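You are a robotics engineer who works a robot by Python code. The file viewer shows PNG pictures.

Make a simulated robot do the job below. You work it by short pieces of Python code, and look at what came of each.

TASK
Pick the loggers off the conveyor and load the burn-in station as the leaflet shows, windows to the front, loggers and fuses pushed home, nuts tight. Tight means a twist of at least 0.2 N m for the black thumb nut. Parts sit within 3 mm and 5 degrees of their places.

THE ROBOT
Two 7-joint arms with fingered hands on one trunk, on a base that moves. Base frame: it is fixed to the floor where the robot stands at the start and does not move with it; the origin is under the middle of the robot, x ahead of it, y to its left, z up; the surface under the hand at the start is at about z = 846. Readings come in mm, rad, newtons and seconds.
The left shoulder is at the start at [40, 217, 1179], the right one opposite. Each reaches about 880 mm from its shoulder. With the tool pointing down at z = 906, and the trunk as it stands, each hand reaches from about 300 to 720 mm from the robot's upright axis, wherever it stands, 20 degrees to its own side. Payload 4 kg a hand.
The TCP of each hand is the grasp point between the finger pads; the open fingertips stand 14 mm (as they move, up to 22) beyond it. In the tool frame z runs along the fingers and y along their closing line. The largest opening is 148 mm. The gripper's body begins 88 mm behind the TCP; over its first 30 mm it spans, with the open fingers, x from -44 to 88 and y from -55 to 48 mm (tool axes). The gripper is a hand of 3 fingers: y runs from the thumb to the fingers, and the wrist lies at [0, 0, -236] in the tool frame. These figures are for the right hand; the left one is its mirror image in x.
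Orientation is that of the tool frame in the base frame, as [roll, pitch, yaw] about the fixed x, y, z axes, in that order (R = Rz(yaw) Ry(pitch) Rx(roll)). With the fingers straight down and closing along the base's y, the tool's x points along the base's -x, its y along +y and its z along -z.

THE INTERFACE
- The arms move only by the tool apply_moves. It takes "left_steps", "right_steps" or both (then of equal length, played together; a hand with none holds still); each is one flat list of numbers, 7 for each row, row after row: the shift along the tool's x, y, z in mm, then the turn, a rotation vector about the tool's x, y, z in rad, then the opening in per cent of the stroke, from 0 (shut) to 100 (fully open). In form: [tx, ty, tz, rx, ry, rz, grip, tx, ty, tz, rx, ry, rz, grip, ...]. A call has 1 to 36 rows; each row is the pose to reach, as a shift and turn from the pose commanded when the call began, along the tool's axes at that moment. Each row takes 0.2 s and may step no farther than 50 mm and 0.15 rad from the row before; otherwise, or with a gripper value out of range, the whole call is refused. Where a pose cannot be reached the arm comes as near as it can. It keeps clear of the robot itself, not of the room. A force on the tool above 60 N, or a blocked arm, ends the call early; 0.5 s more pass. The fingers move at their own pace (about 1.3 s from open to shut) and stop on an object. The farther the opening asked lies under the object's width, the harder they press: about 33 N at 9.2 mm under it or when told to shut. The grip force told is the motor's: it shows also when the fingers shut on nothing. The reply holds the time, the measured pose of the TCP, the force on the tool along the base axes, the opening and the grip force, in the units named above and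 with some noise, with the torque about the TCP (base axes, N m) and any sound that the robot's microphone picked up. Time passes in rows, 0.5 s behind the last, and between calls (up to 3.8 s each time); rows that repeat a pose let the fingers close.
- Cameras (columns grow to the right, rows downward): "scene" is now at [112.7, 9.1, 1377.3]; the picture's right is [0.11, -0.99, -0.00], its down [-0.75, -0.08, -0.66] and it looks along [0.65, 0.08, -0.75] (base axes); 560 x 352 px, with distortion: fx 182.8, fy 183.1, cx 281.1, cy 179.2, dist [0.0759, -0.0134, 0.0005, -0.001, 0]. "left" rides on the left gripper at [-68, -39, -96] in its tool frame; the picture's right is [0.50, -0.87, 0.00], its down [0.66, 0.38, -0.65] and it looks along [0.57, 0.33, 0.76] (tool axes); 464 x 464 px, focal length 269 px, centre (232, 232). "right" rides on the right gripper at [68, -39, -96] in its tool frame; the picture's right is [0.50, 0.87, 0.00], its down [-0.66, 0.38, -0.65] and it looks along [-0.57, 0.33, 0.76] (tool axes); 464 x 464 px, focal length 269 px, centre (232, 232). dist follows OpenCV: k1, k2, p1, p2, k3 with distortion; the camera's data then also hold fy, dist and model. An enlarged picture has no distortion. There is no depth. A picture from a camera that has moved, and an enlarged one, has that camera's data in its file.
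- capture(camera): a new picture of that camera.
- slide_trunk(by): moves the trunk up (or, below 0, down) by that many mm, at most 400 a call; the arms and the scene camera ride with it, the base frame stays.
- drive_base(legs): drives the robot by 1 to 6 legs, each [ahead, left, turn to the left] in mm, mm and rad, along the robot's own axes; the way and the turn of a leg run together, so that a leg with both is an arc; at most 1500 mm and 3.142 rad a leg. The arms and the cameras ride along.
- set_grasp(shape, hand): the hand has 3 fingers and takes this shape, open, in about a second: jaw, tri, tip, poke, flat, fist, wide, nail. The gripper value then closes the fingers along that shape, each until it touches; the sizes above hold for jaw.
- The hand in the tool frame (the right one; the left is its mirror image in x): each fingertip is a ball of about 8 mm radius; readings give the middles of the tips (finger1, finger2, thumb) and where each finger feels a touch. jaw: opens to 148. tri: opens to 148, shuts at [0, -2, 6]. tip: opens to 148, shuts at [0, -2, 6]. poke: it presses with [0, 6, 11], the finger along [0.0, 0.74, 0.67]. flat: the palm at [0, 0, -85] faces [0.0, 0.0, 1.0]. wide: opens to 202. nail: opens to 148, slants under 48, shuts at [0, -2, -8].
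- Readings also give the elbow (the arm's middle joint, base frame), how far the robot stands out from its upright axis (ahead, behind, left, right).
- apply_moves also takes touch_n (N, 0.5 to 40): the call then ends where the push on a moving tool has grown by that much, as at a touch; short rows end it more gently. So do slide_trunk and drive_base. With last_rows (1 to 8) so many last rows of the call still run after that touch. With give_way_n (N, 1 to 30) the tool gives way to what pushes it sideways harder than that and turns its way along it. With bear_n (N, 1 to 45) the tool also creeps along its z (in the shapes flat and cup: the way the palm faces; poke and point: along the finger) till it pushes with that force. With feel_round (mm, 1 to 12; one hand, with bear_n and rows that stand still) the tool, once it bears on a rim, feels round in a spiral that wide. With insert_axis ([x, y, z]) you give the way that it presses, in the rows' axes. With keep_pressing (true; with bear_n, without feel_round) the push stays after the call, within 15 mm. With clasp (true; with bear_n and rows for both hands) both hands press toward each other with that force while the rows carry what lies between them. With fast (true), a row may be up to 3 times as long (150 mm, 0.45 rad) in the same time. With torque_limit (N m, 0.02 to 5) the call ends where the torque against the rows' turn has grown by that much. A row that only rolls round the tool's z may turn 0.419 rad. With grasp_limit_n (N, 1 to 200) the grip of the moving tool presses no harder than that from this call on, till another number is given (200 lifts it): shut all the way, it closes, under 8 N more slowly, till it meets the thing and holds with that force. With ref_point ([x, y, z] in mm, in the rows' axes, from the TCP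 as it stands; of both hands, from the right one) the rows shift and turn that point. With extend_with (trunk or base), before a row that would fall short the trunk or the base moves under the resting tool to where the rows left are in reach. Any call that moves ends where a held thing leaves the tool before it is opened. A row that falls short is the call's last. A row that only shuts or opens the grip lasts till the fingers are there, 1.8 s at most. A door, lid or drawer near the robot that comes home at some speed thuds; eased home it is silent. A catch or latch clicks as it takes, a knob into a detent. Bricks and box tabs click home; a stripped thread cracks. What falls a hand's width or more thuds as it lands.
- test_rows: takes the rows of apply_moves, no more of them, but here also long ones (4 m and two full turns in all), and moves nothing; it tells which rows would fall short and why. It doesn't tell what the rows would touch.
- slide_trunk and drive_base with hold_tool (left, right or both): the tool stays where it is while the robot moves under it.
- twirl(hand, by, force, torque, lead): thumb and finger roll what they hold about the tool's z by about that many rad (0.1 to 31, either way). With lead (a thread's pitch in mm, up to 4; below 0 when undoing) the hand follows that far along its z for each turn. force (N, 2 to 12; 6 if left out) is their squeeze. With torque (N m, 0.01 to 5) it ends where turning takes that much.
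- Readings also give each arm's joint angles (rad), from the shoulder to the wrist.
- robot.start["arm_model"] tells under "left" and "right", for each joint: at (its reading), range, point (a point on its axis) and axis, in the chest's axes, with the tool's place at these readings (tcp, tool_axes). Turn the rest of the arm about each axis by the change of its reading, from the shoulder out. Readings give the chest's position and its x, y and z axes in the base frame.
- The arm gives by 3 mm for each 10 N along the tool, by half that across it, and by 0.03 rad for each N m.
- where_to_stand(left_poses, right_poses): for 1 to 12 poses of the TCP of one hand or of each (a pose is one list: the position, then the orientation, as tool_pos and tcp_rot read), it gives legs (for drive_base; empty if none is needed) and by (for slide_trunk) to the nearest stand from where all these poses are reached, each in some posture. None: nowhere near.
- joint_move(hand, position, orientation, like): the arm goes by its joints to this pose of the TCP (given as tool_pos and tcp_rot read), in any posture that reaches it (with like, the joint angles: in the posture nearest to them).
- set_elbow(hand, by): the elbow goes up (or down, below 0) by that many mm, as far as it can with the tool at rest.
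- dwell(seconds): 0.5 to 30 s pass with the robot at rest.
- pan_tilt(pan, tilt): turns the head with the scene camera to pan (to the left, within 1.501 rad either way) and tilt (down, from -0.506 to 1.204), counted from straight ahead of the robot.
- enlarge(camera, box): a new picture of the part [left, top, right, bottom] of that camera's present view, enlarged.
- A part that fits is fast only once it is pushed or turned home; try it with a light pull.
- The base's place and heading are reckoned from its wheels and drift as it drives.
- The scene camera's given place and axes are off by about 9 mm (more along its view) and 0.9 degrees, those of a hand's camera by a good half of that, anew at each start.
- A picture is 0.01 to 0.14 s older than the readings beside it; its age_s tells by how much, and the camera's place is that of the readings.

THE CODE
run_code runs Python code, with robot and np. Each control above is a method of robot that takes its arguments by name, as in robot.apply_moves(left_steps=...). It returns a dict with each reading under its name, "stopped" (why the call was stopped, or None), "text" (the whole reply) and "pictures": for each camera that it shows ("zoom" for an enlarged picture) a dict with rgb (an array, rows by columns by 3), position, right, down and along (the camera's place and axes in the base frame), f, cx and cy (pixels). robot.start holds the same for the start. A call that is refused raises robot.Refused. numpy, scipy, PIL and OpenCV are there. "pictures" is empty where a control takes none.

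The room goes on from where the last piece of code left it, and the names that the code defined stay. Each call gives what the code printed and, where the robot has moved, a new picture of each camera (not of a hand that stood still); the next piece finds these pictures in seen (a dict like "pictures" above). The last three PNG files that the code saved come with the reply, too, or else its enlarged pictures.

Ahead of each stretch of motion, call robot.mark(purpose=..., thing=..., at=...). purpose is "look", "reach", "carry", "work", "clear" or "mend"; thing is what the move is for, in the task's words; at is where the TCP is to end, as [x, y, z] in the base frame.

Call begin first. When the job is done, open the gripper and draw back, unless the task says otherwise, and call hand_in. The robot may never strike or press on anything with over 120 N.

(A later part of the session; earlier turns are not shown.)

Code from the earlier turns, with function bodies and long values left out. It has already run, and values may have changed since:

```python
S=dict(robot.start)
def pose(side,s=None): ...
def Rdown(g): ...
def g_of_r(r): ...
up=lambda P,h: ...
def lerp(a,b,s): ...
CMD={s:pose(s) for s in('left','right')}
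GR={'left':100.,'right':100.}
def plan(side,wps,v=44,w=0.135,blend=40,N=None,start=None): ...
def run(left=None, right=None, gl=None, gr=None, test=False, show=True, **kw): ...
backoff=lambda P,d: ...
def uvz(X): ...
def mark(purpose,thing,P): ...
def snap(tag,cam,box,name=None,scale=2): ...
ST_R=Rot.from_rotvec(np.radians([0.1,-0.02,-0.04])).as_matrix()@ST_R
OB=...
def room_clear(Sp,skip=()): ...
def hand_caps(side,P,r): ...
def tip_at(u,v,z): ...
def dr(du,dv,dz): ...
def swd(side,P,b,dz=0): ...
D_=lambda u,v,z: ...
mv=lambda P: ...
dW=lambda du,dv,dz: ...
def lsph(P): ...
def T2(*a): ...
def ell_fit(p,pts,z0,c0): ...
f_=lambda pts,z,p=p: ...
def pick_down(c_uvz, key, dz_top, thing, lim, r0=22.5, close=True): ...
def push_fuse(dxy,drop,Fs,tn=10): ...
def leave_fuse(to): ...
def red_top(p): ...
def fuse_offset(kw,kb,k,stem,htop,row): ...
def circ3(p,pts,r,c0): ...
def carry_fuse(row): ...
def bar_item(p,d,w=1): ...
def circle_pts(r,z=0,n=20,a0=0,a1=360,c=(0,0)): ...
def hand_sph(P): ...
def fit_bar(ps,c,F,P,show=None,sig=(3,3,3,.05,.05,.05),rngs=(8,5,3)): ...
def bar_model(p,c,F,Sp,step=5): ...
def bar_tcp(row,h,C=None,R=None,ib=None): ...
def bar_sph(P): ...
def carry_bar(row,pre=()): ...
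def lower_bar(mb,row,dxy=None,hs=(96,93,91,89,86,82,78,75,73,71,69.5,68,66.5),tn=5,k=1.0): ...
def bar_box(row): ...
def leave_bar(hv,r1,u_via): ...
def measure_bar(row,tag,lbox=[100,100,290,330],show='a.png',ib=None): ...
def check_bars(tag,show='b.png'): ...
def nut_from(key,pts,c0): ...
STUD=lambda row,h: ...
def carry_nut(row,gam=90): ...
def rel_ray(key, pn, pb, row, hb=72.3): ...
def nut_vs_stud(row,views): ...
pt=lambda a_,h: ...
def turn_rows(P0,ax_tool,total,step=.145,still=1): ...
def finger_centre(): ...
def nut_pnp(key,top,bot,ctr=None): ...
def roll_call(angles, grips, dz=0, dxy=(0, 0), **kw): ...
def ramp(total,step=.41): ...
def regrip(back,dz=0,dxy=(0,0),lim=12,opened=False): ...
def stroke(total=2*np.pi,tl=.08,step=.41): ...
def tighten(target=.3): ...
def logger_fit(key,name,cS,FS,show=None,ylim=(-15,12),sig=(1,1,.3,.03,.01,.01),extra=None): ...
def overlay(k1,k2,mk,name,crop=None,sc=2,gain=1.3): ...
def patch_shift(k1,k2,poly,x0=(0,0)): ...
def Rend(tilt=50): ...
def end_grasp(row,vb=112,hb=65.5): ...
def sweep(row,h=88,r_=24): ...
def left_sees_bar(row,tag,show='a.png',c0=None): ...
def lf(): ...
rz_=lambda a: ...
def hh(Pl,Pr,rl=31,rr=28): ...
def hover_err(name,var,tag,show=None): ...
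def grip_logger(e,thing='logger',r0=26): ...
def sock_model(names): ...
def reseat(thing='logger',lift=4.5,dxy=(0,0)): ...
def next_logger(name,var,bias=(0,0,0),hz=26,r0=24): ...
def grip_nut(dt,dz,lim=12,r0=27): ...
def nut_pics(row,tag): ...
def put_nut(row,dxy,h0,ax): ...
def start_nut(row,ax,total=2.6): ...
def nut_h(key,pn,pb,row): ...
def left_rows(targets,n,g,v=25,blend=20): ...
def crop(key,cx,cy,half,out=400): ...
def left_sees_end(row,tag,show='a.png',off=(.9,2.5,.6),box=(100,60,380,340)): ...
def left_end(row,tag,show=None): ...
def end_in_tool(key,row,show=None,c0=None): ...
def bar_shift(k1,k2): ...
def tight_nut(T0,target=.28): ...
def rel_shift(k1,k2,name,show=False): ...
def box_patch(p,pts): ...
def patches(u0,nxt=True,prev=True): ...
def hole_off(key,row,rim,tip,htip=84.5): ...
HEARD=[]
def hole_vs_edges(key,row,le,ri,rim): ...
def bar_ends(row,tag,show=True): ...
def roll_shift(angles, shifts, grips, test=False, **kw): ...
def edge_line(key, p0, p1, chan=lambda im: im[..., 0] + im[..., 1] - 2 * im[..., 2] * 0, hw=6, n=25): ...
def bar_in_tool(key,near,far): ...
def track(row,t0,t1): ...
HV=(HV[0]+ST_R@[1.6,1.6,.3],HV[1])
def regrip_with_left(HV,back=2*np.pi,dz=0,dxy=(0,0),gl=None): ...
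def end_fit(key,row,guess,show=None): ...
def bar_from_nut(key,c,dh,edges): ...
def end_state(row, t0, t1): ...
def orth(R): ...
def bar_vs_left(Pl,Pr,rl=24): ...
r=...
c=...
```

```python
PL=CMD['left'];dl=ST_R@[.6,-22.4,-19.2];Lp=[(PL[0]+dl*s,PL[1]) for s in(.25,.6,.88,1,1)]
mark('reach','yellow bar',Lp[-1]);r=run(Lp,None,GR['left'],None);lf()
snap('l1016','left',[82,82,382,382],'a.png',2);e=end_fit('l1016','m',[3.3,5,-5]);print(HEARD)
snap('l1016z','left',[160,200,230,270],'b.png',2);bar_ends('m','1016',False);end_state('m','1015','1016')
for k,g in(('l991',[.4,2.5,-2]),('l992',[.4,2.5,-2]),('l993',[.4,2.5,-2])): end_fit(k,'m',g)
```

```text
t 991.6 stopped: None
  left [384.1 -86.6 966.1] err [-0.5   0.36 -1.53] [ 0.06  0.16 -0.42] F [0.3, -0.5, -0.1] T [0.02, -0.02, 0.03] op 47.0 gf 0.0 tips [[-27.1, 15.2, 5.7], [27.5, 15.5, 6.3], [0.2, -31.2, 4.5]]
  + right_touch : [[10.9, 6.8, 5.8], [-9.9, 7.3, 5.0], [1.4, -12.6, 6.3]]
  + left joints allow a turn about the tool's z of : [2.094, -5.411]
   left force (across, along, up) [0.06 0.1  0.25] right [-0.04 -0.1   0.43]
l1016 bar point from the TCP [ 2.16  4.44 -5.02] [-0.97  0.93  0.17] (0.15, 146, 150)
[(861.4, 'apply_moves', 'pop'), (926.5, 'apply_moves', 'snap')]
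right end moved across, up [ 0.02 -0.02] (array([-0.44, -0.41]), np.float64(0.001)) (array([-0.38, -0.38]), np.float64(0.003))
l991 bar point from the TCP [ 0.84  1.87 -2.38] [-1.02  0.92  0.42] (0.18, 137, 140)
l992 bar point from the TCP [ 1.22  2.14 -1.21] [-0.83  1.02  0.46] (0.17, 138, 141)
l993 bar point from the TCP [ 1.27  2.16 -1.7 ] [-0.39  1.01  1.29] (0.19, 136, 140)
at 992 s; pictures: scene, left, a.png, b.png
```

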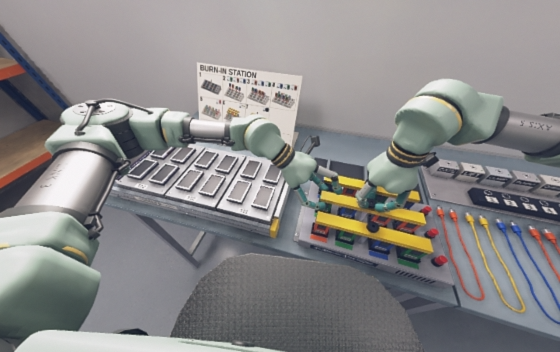

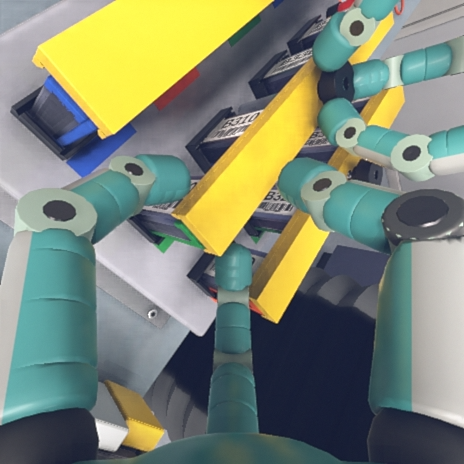

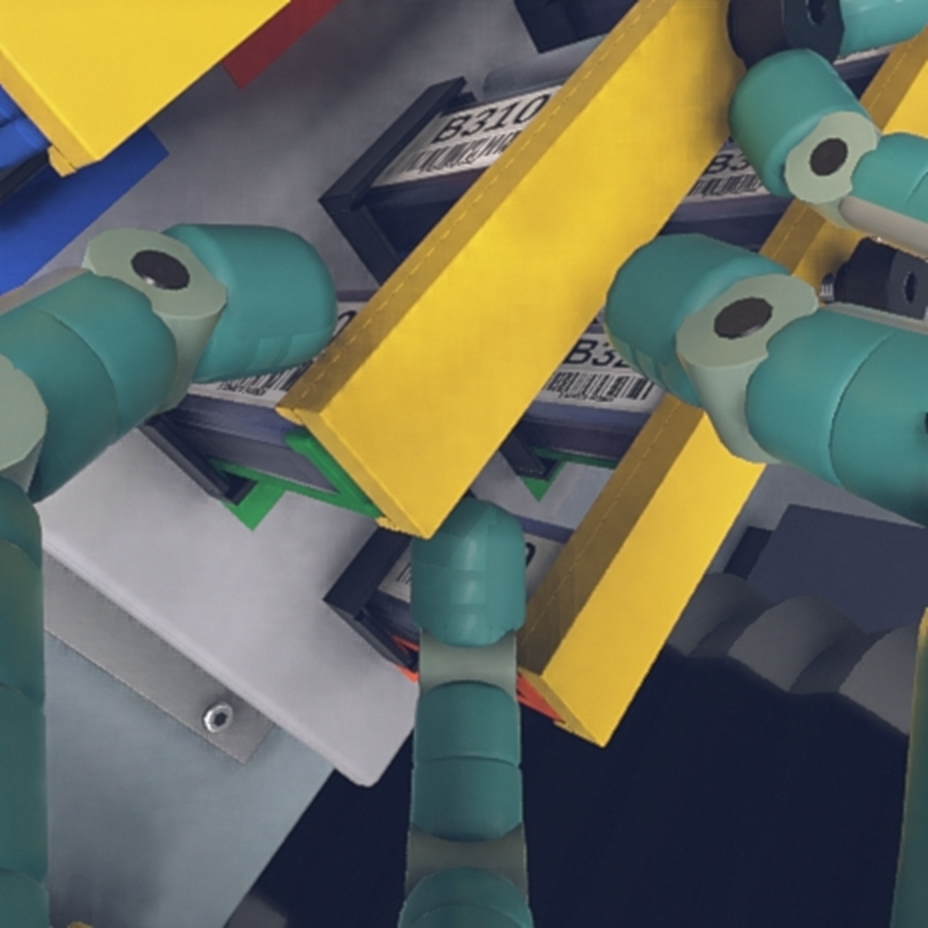

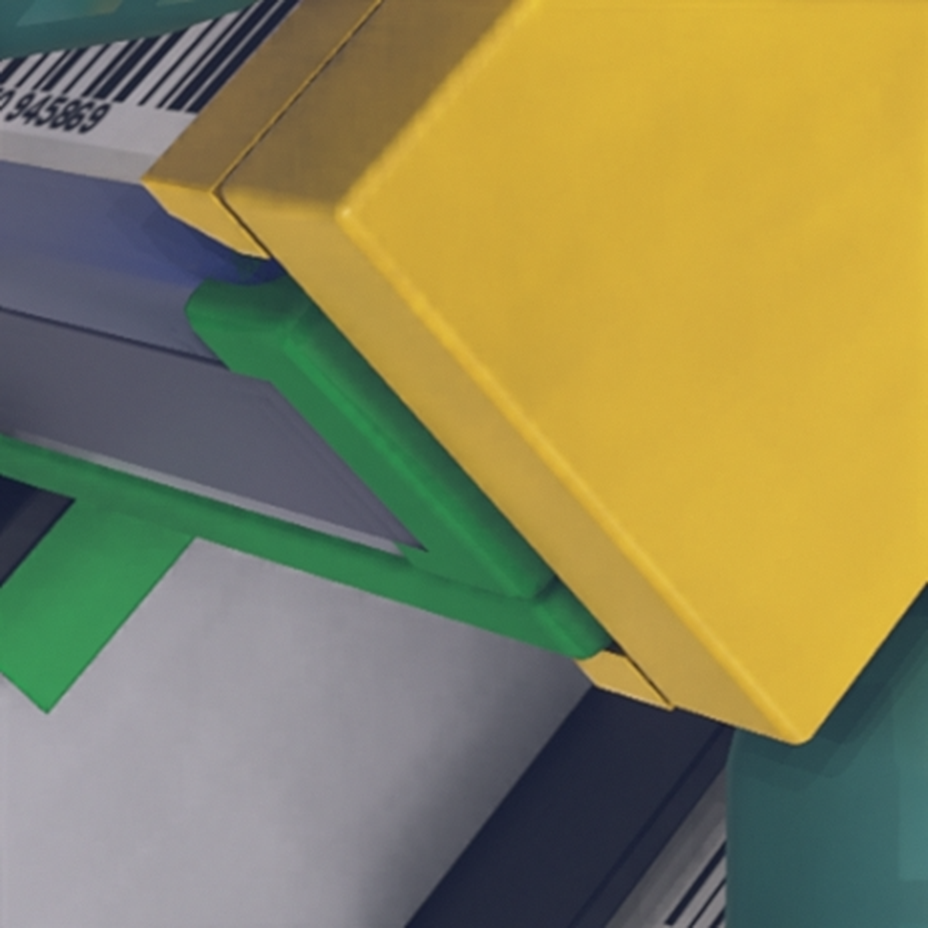

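```python
PL=CMD['left'];mark('reach','yellow bar',PL)
r=run([PL,PL,PL],None,[g_of_r(24.3)]*3,None,grasp_limit_n=4);lf()
snap('l1017','left',[82,82,382,382]);snap('l1017z','left',[160,200,230,270],'b.png',2);e=end_fit('l1017','m',[1.,4.4,-5]);print(HEARD)
bar_ends('m','1017',False);end_state('m','1016','1017')
```

```text
t 993.2 stopped: None
  left [384.2 -86.6 965.6] err [-0.4   0.36 -2.03] [-0.1   0.02 -0.59] F [0.5, 0.1, -1.5] T [0.02, 0.01, 0.01] op 35.3 gf 3.7 tips [[-20.5, 11.1, 4.1], [20.8, 12.2, 4.8], [-0.5, -22.8, 4.0]]
  + left_mean force : [0.12, -0.14, -1.01]
  + left_touch : [[-12.8, 10.9, 5.1], [14.8, 11.9, 5.6], None]
  + right_mean force : [0.79, 3.92, -0.09]
  + right_touch : [[10.7, 7.5, 6.1], [-9.8, 6.9, 5.1], [1.2, -12.6, 6.3]]
  + left joints allow a turn about the tool's z of : [2.094, -5.411]
   left force (across, along, up) [ 0.15 -0.11 -1.01] right [-0.23  3.99 -0.1 ]
l1017 bar point from the TCP [ 0.8   4.42 -4.22] [-1.01  0.98  0.98] (0.19, 125, 131)
[(861.4, 'apply_moves', 'pop'), (926.5, 'apply_moves', 'snap')]
right end moved across, up [ 1.14 -0.46] (array([-1.79, -3.21]), np.float64(0.007)) (array([0.5 , 0.48]), np.float64(0.042))
at 993 s; pictures: scene, left, b.png
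```

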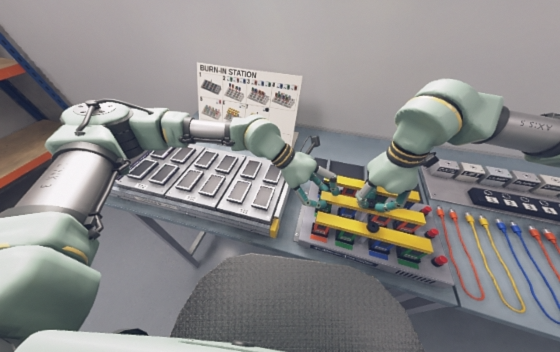

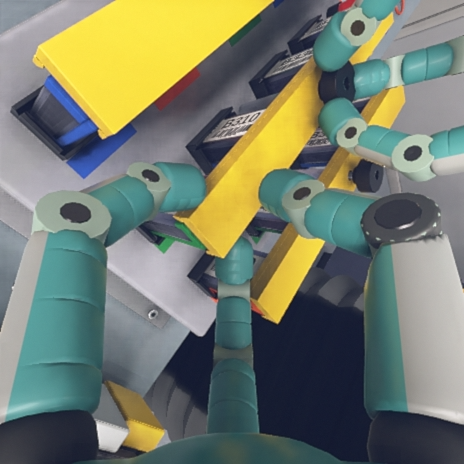

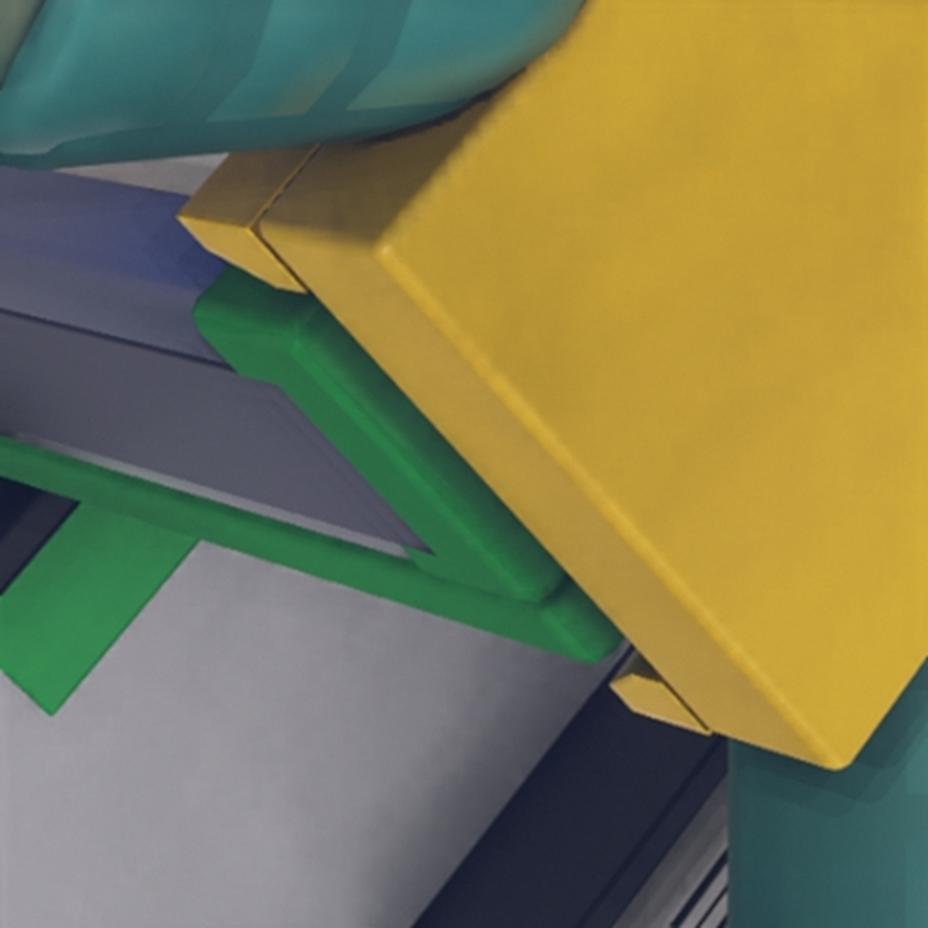

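```python
print(S['right_ft_torque']);mark('work','black thumb nut',CMD['right'])
A=list(np.cumsum([.06]+[.11]*5+[.07]*16));r=roll_call(A,[0]*len(A),torque_limit=.07)
print('left F',ST_R.T@np.array(S['left_ft_force']),S['left_gripper_force'],HEARD)
snap('l1018z','left',[160,200,230,270],'b.png',2);snap('r1018','right',[182,162,272,252],'a.png',2);bar_ends('m','1018',False);end_state('m','1016','1018')
```

```text
[0.0, -0.01, 0.01]
t 996.2 stopped in row 11 (right hand): the torque grew by the amount asked; the commanded pose is now the measured one | pos [ 1.19 -0.49 90.19] gam 27.9 F [-1.1, -3.1, 0.4] T [-0.03, -0.01, 0.12] gf 12.2 tips [[15.0, 8.6, 5.9], [-14.6, 8.7, 6.5], [0.0, -17.5, 5.8]] room [1.745, -4.887] 
left F [ 0.51  1.58 -1.5 ] 3.8 [(861.4, 'apply_moves', 'pop'), (926.5, 'apply_moves', 'snap')]
right end moved across, up [ 1.21 -0.35] (array([-5.6 , -5.35]), np.float64(0.011)) (array([-3.52, -1.15]), np.float64(0.046))
at 996 s; pictures: scene, right, b.png, a.png
```

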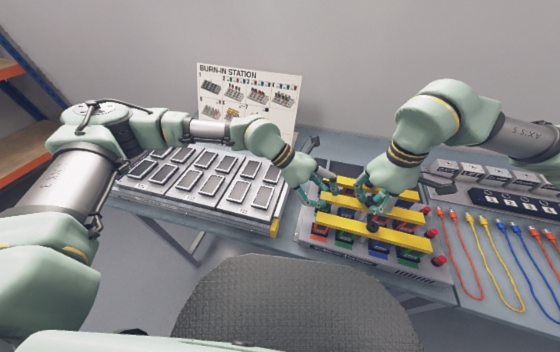

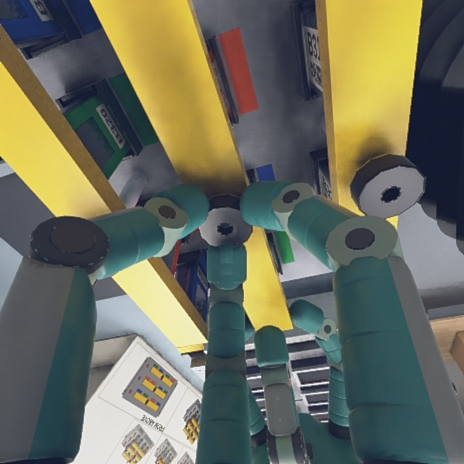

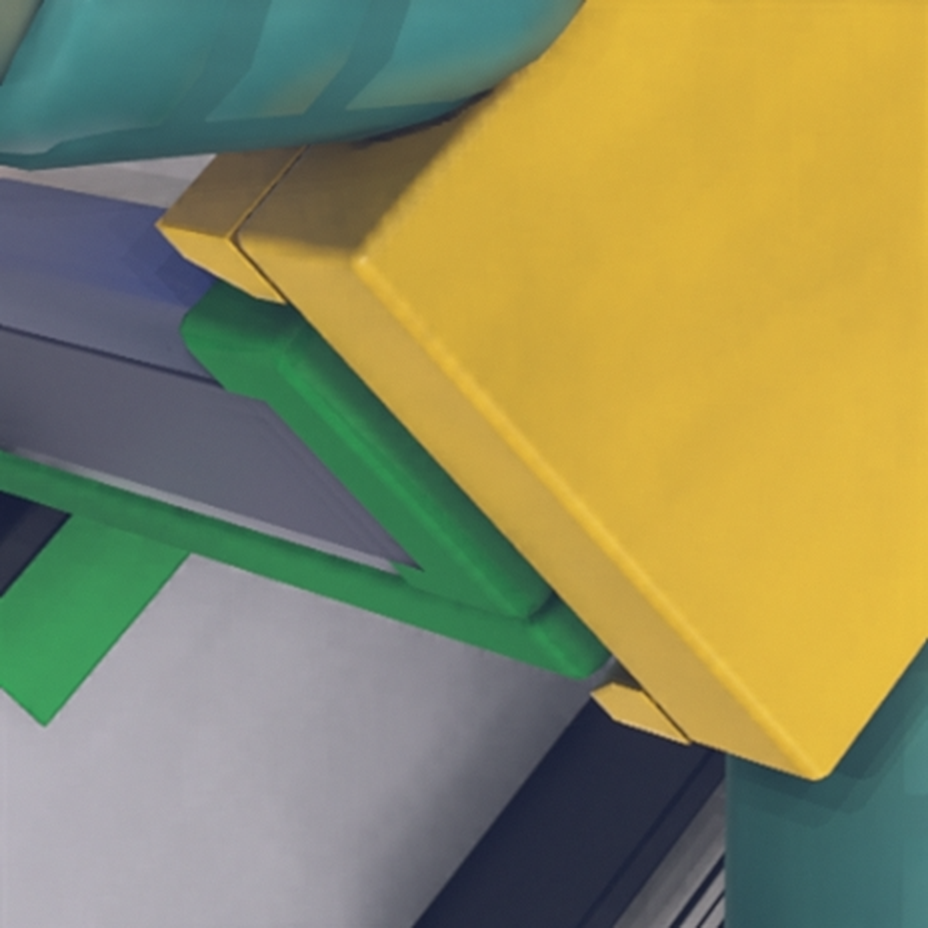

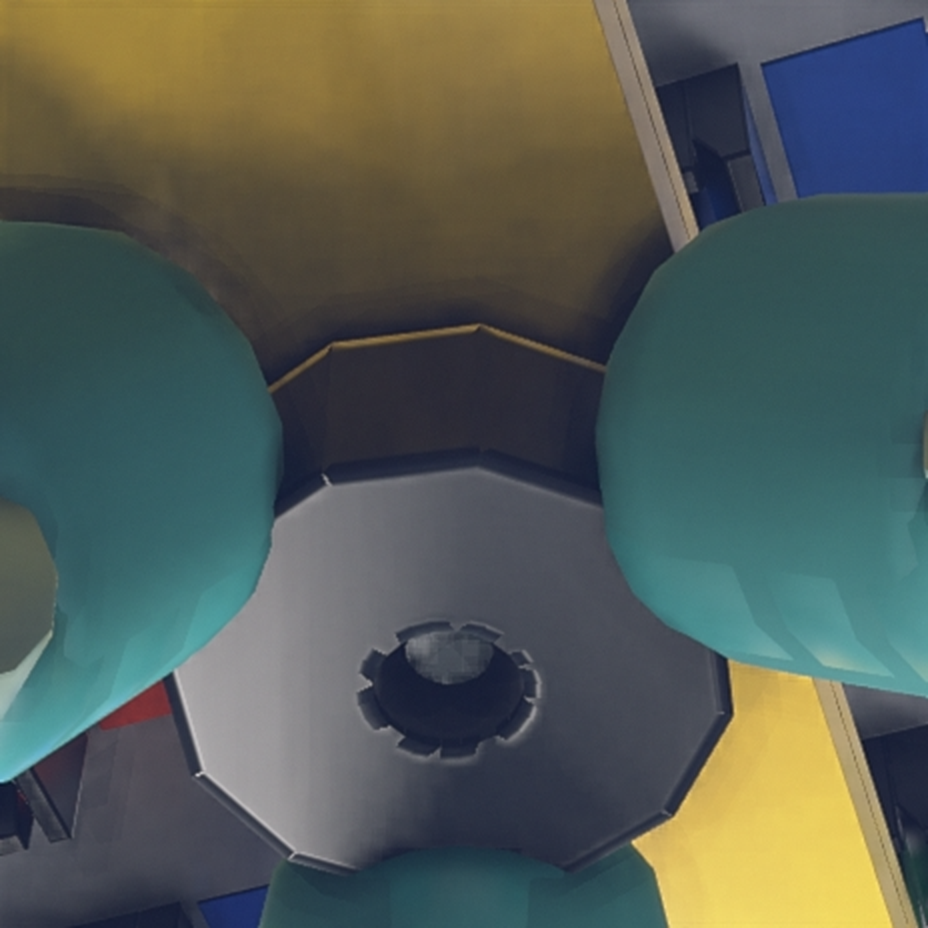

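```python
r=tight_nut(.12,.245);print(HEARD,S['left_gripper_force'])
snap('l1019z','left',[160,200,230,270],'b.png',2);snap('r1019','right',[182,162,272,252],'a.png',2);bar_ends('m','1019',False);end_state('m','1016','1019')
```

```text
t 1000.3 stopped in row 12 (right hand): the torque grew by the amount asked; the commanded pose is now the measured one | pos [ 0.83 -1.1  88.59] gam 3.5 F [-2.8, -0.8, -0.1] T [0.0, 0.01, 0.24] gf 23.9 tips [[14.6, 7.7, 6.1], [-16.5, 9.1, 4.9], [-0.1, -16.7, 5.2]] room [1.396, -5.236] 
   left F [ 1.1   0.91 -1.3 ]
[(861.4, 'apply_moves', 'pop'), (926.5, 'apply_moves', 'snap')] 3.8
right end moved across, up [ 0.93 -0.25] (array([-5.24, -4.79]), np.float64(0.015)) (array([-3.69, -1.5 ]), np.float64(0.038))
at 1000 s; pictures: scene, right, b.png, a.png
```

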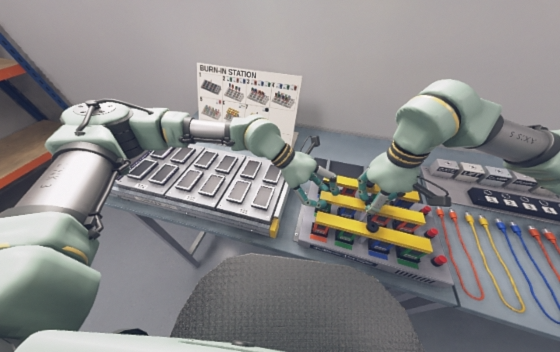

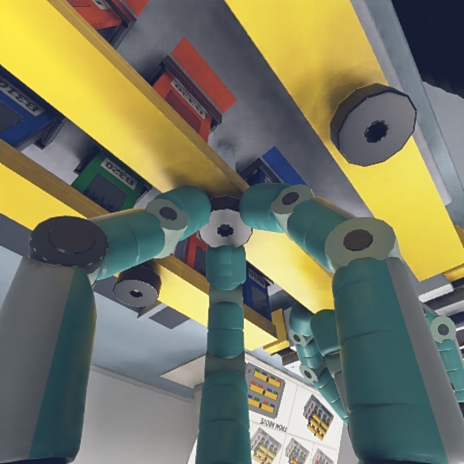

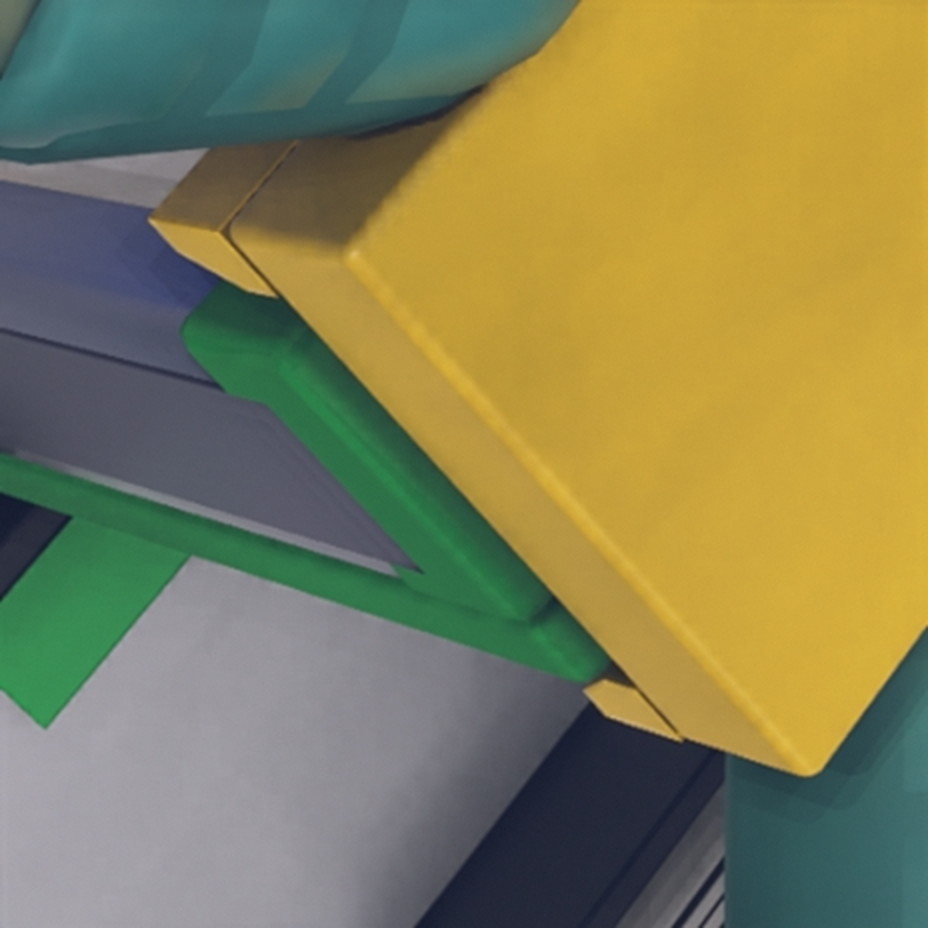

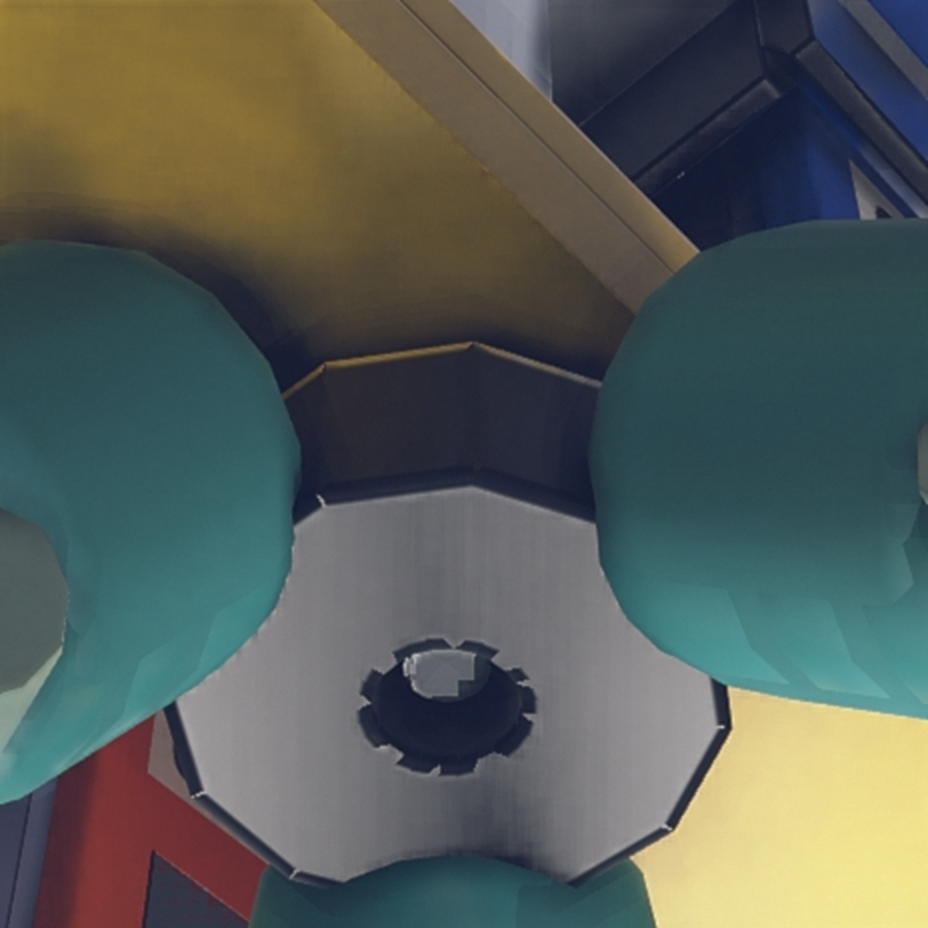

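```python
A=[.045,.09,.135,.18];r=roll_call(A,[0]*len(A),torque_limit=.09)
print('left F',ST_R.T@np.array(S['left_ft_force']),S['left_gripper_force'],HEARD)
snap('l1020z','left',[160,200,230,270],'b.png',2);snap('r1020','right',[182,162,272,252],'a.png',2);bar_ends('m','1020',False);end_state('m','1016','1020')
```

```text
t 1001.4 None | pos [ 0.56 -0.86 88.79] gam -6.2 F [-1.6, -1.9, 0.3] T [0.0, -0.01, 0.28] gf 23.5 tips [[14.6, 7.7, 6.1], [-16.5, 9.1, 4.9], [-0.1, -16.7, 5.2]] room [1.222, -5.411] 
left F [ 1.14  0.4  -1.  ] 3.9 [(861.4, 'apply_moves', 'pop'), (926.5, 'apply_moves', 'snap')]
right end moved across, up [ 0.65 -0.23] (array([-3.92, -3.15]), np.float64(0.011)) (array([-2.7 , -0.99]), np.float64(0.027))
at 1001 s; pictures: scene, right, b.png, a.png
```

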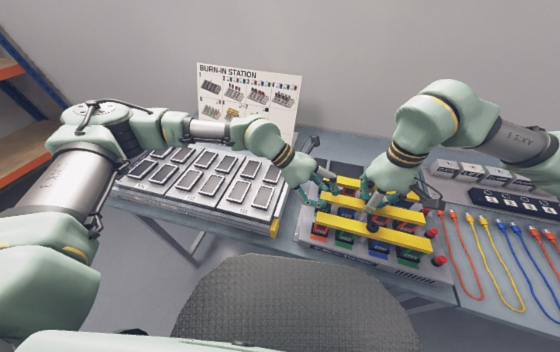

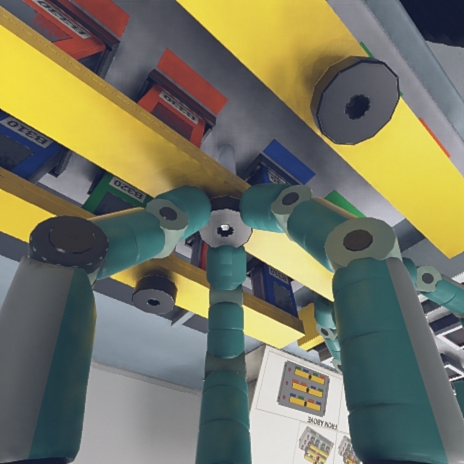

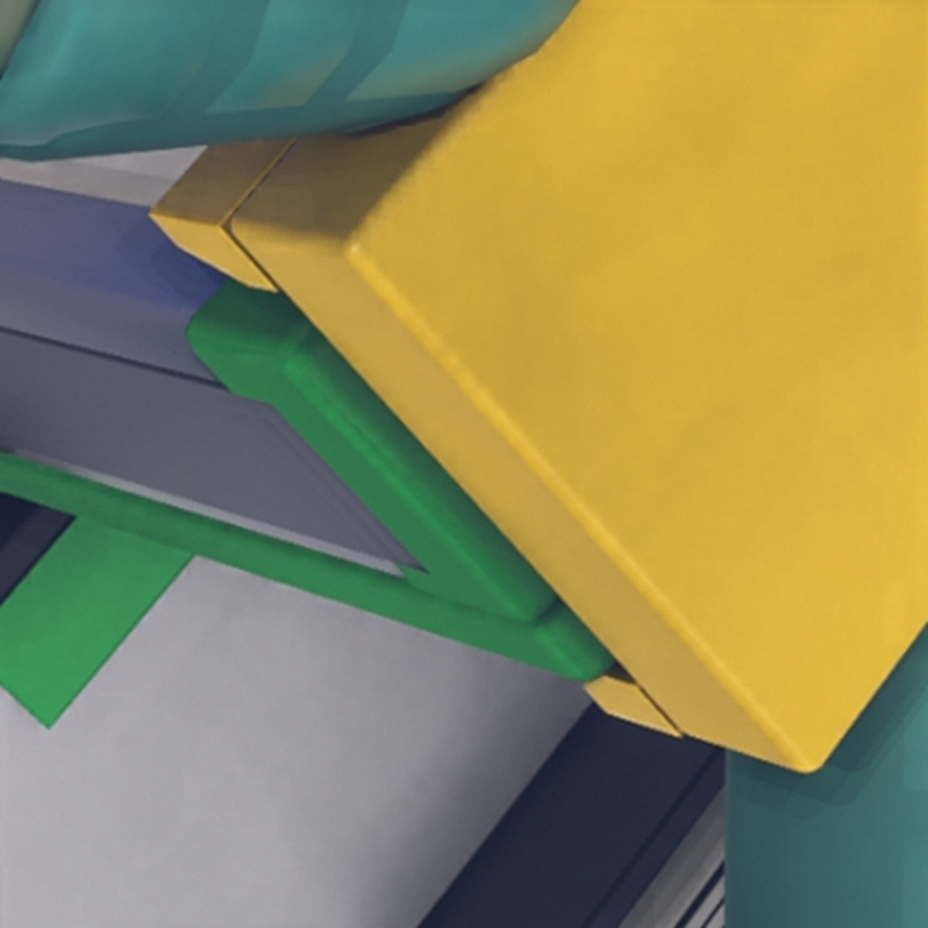

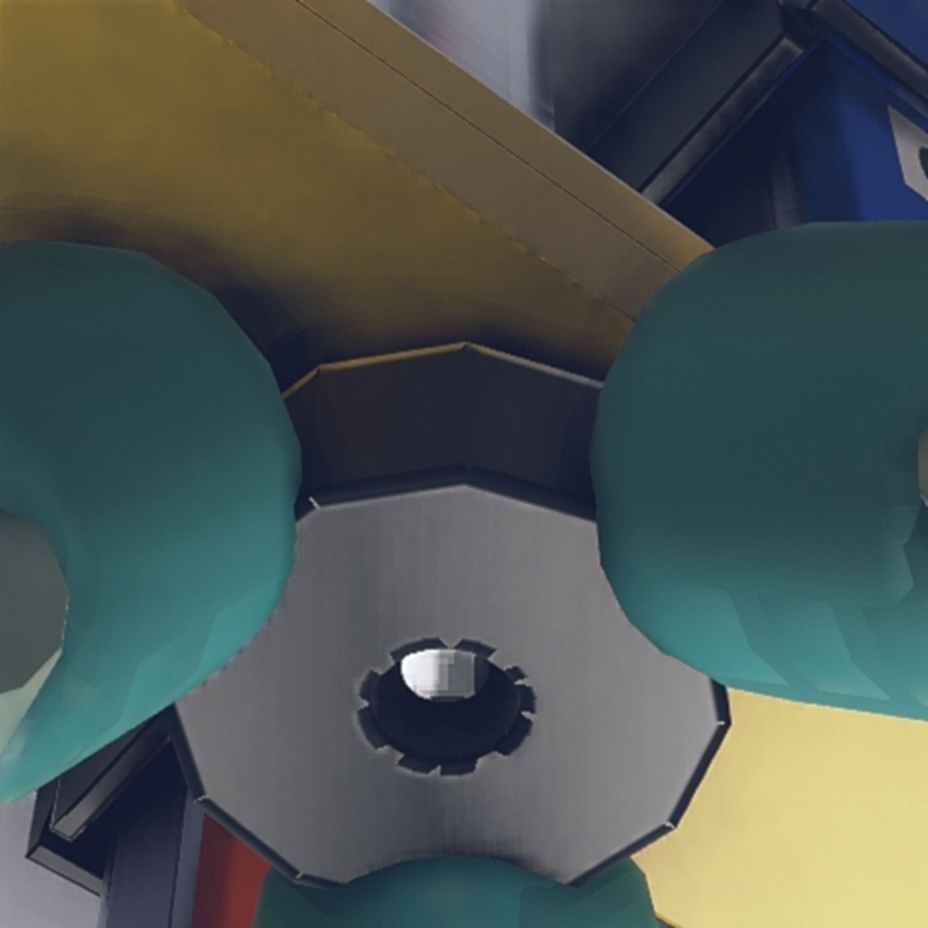

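```python
OB['nutm']=(tuple(np.array(OB['nutb'][0])-[70,0,0]),tuple(np.array(OB['nutb'][1])-[70,0,0]));print(OB['nutm'],OB['nutf'],uvz(STUD('m',87)),uvz(STUD('f',91)))
PL=CMD['left'];P0=CMD['right']
HVf=backoff(end_grasp('f'),32);HVf=(HVf[0]+ST_R@[1.6,1.6,.3],HVf[1])
Lp=[PL]*4+plan('left',[(PL[0]+ST_R@[0,27,27],PL[1]),(HVf[0]+ST_R@[12,5,5],HVf[1]),HVf],v=22,blend=[10,8])
Rg=Rdown(75.3);hv=(STUD('f',108)+ST_R@[-8.5,0,0],Rg)
Rp=[P0]*3+[up(P0,6)]+plan('right',[up(P0,23),(hv[0]+ST_R@[14,0,4],lerp(P0,hv,.85)[1]),hv],start=up(P0,6),v=24,blend=[8,6])
n=max(len(Rp),len(Lp));Rp+=[Rp[-1]]*(n-len(Rp));Lp+=[Lp[-1]]*(n-len(Lp))
GLs=[GR['left']]*2+[g_of_r(31)];GRs=[g_of_r(26)]*9+[g_of_r(37)]
print(n,[hh(a,b,31,37) for a,b in zip(Lp,Rp)])
print([room_clear(hand_caps('left',P,31)) for P in Lp]);print([room_clear(hand_caps('right',P,26 if i<9 else 37)) for i,P in enumerate(Rp)])
rt=run(Lp,Rp,GLs,GRs,test=True)
print([hh(HVf,(STUD('f',89),Rdown(g)),31,24) for g in range(-68,293,30)])
```

```text
((np.float64(379.30996910677294), np.float64(-109.15542120949831), np.float64(959.2998613991161)), (np.float64(405.30996910677294), np.float64(-83.15542120949831), np.float64(974.2998613991161))) ((np.float64(309.3118785220264), np.float64(-109.79801460858732), np.float64(963.4146768686795)), (np.float64(335.3118785220264), np.float64(-83.79801460858732), np.float64(978.4146768686795))) [392.31 -96.47 973.81] [322.31 -96.8  977.81]
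18 [np.float64(52.0), np.float64(52.0), np.float64(52.0), np.float64(53.0), np.float64(58.0), np.float64(63.0), np.float64(66.0), np.float64(68.0), np.float64(70.0), np.float64(66.0), np.float64(58.0), np.float64(50.0), np.float64(45.0), np.float64(43.0), np.float64(45.0), np.float64(51.0), np.float64(56.0), np.float64(58.0)]
[('barm', 2), ('barm', 2), ('barm', 2), ('barm', 2), ('barm', 2), ('barm', 8), ('barm', 19), ('barm', 18), ('barf', 18), ('barf', 14), ('barf', 13), ('barf', 13), ('barf', 13), ('barf', 13), ('barf', 13), ('barf', 13), ('barf', 13), ('barf', 13)]
[('nutm', -1), ('nutm', -1), ('nutm', -1), ('nutm', 0), ('nutm', 6), ('nutm', 13), ('nutm', 14), ('nutm', 14), ('nutf', 11), ('nutf', 8), ('nutf', 8), ('nutf', 7), ('nutf', 8), ('nutf', 10), ('nutf', 13), ('nutf', 15), ('nutf', 12), ('nutf', 10)]
every row is in reach
[np.float64(39.0), np.float64(57.0), np.float64(70.0), np.float64(46.0), np.float64(39.0), np.float64(57.0), np.float64(70.0), np.float64(46.0), np.float64(39.0), np.float64(38.0), np.float64(24.0), np.float64(46.0), np.float64(39.0)]
at 1001 s; pictures: scene
```

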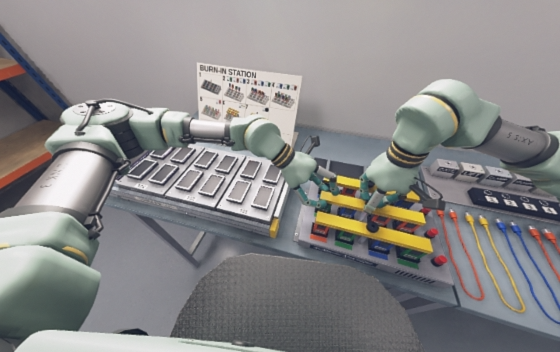

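```python
CMD['right']=(STUD('m',0)+ST_R@[.83,-1.1,88.59],CMD['right'][1]);P0=CMD['right']
hv=(STUD('f',108)+ST_R@[-10,.5,0],Rg)
Rp=[P0]*3+[up(P0,6)]+plan('right',[up(P0,26),(hv[0]+ST_R@[14,0,6],lerp(P0,hv,.85)[1]),hv],start=up(P0,6),v=24,blend=[8,6])
n=max(len(Rp),len(Lp));Rp+=[Rp[-1]]*(n-len(Rp));Lp=Lp[:n]+[Lp[-1]]*(n-len(Lp))
GRs=[g_of_r(27)]*9+[g_of_r(37)]
print([room_clear(hand_caps('right',P,27 if i<9 else 37))[1] for i,P in enumerate(Rp)])
mark('reach','black thumb nut',hv);r=run(Lp,Rp,GLs,GRs);print(HEARD)
snap('r1021','right',[132,112,332,312],'a.png',2);snap('l1021','left',[82,82,382,382],'b.png',2);snap('l1021z','left',[176,170,236,230],'c.png',2);check_bars('1021')
```

```text
[1, 1, 1, 1, 5, 13, 14, 14, 10, 9, 9, 9, 10, 12, 14, 16, 11, 9]
t 1006.9 stopped: None
  left [321.9 -46.  986. ] err [-0.11  1.37 -0.88] [-0.03  0.06 -0.59] F [0.1, -0.6, -0.7] T [-0.01, -0.03, 0.0] op 46.4 gf 0.0 tips [[-26.5, 15.9, 6.1], [28.2, 15.8, 5.6], [0.1, -31.0, 5.3]]
  right [ 277.2 -173.9  996.1] err [0.47 0.02 1.28] [-0.08 -0.07 -0.15] F [-0.7, 0.0, -0.3] T [-0.01, -0.01, -0.01] op 57.6 gf 0.1 tips [[32.3, 19.4, 5.7], [-31.1, 17.9, 6.7], [0.3, -35.9, 6.0]]
  + left joints allow a turn about the tool's z of : [2.443, -3.491]
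  + right joints allow a turn about the tool's z of : [2.269, -4.363]
[(861.4, 'apply_moves', 'pop'), (926.5, 'apply_moves', 'snap')]
b [ 0.    0.75 72.45] [ 0.13 -0.72 -0.51] (0.14, 81, 165)
m [ 0.17 -0.95 72.46] [-1.   -0.8  -0.95] (0.17, 75, 165)
f [-2.05  2.62 77.2 ] [ 0.69 -0.14  0.24] (0.11, 136, 165)
at 1007 s; pictures: scene, right, left, a.png, b.png, c.png
```

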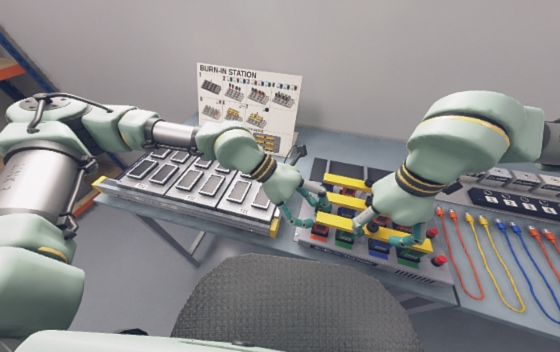

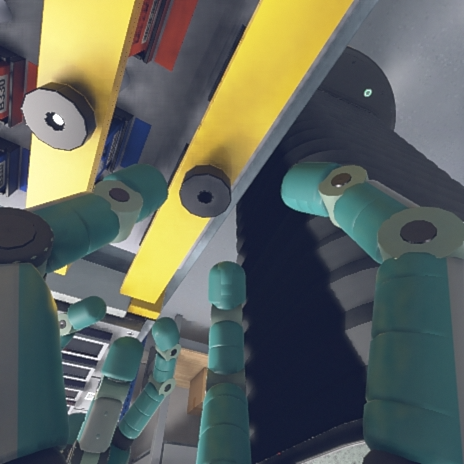

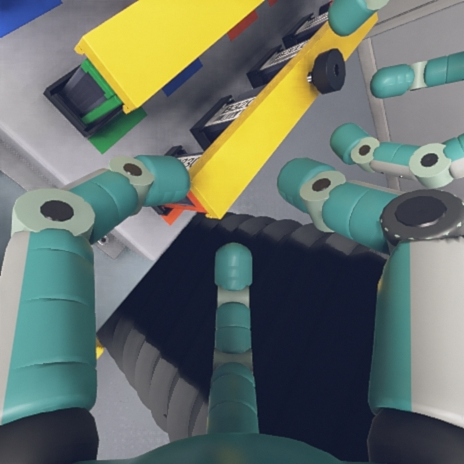

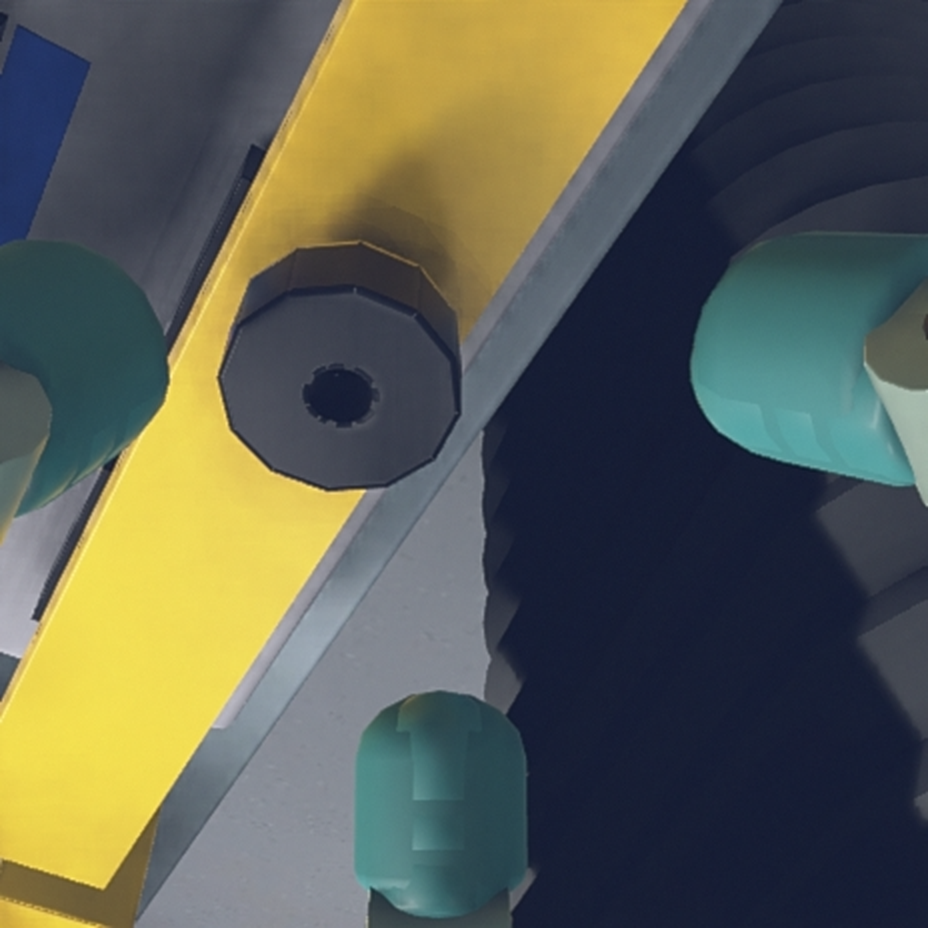

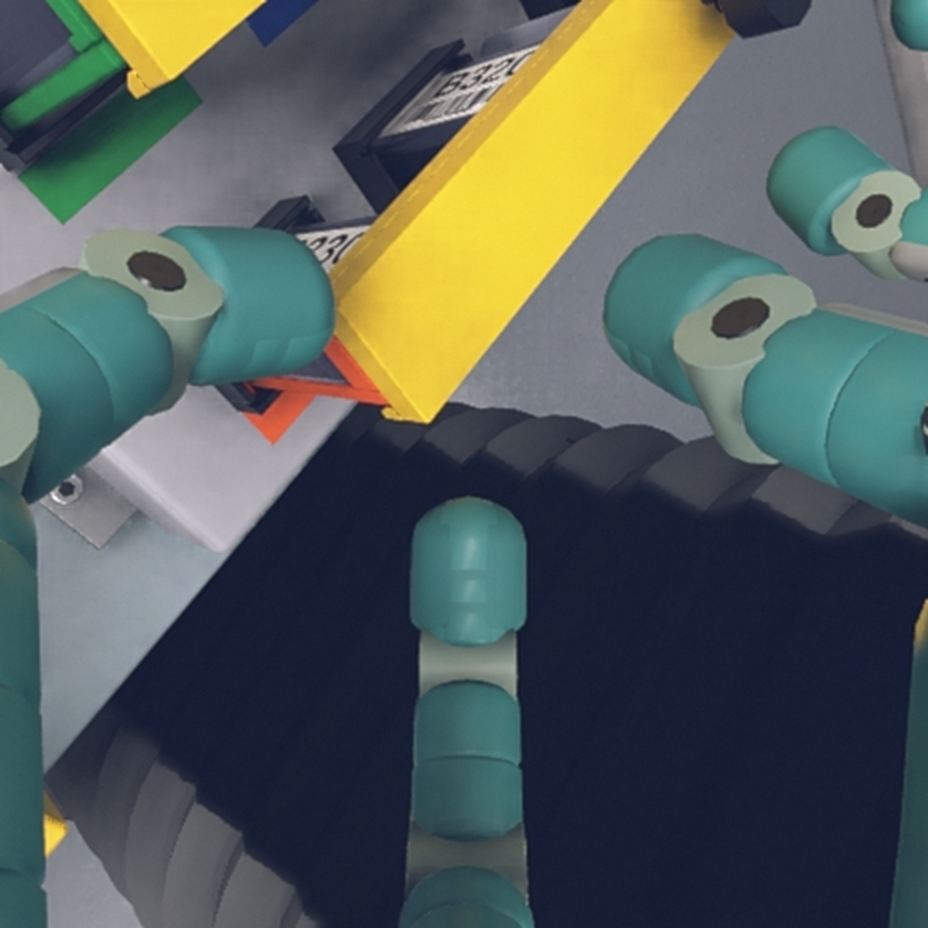

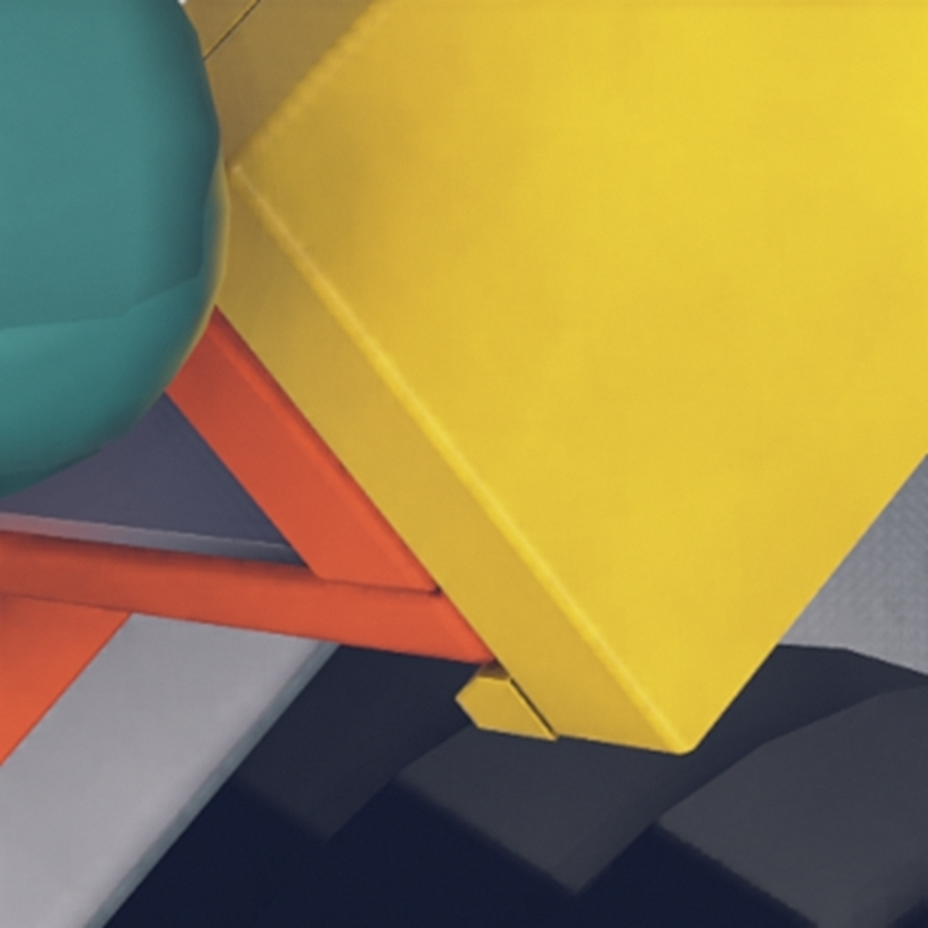

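```python
snap('l1021h','left',[296,62,328,94],'a.png',2);snap('r1021n','right',[168,152,248,232],'b.png',2)
bar_in_tool('r1021',[(352,12),(205,305)],[(678,12),(470,335)])
```

```text
edges from the TCP at y=0 [np.float64(26.37), np.float64(-2.56)] slopes deg [np.float64(-0.03), np.float64(-0.04)] scaled to the width [np.float64(26.45), np.float64(-2.25)] top from TCP -35.71 hand yaw [ -0.1    0.3  179.88]
at 1007 s; pictures: a.png, b.png
```

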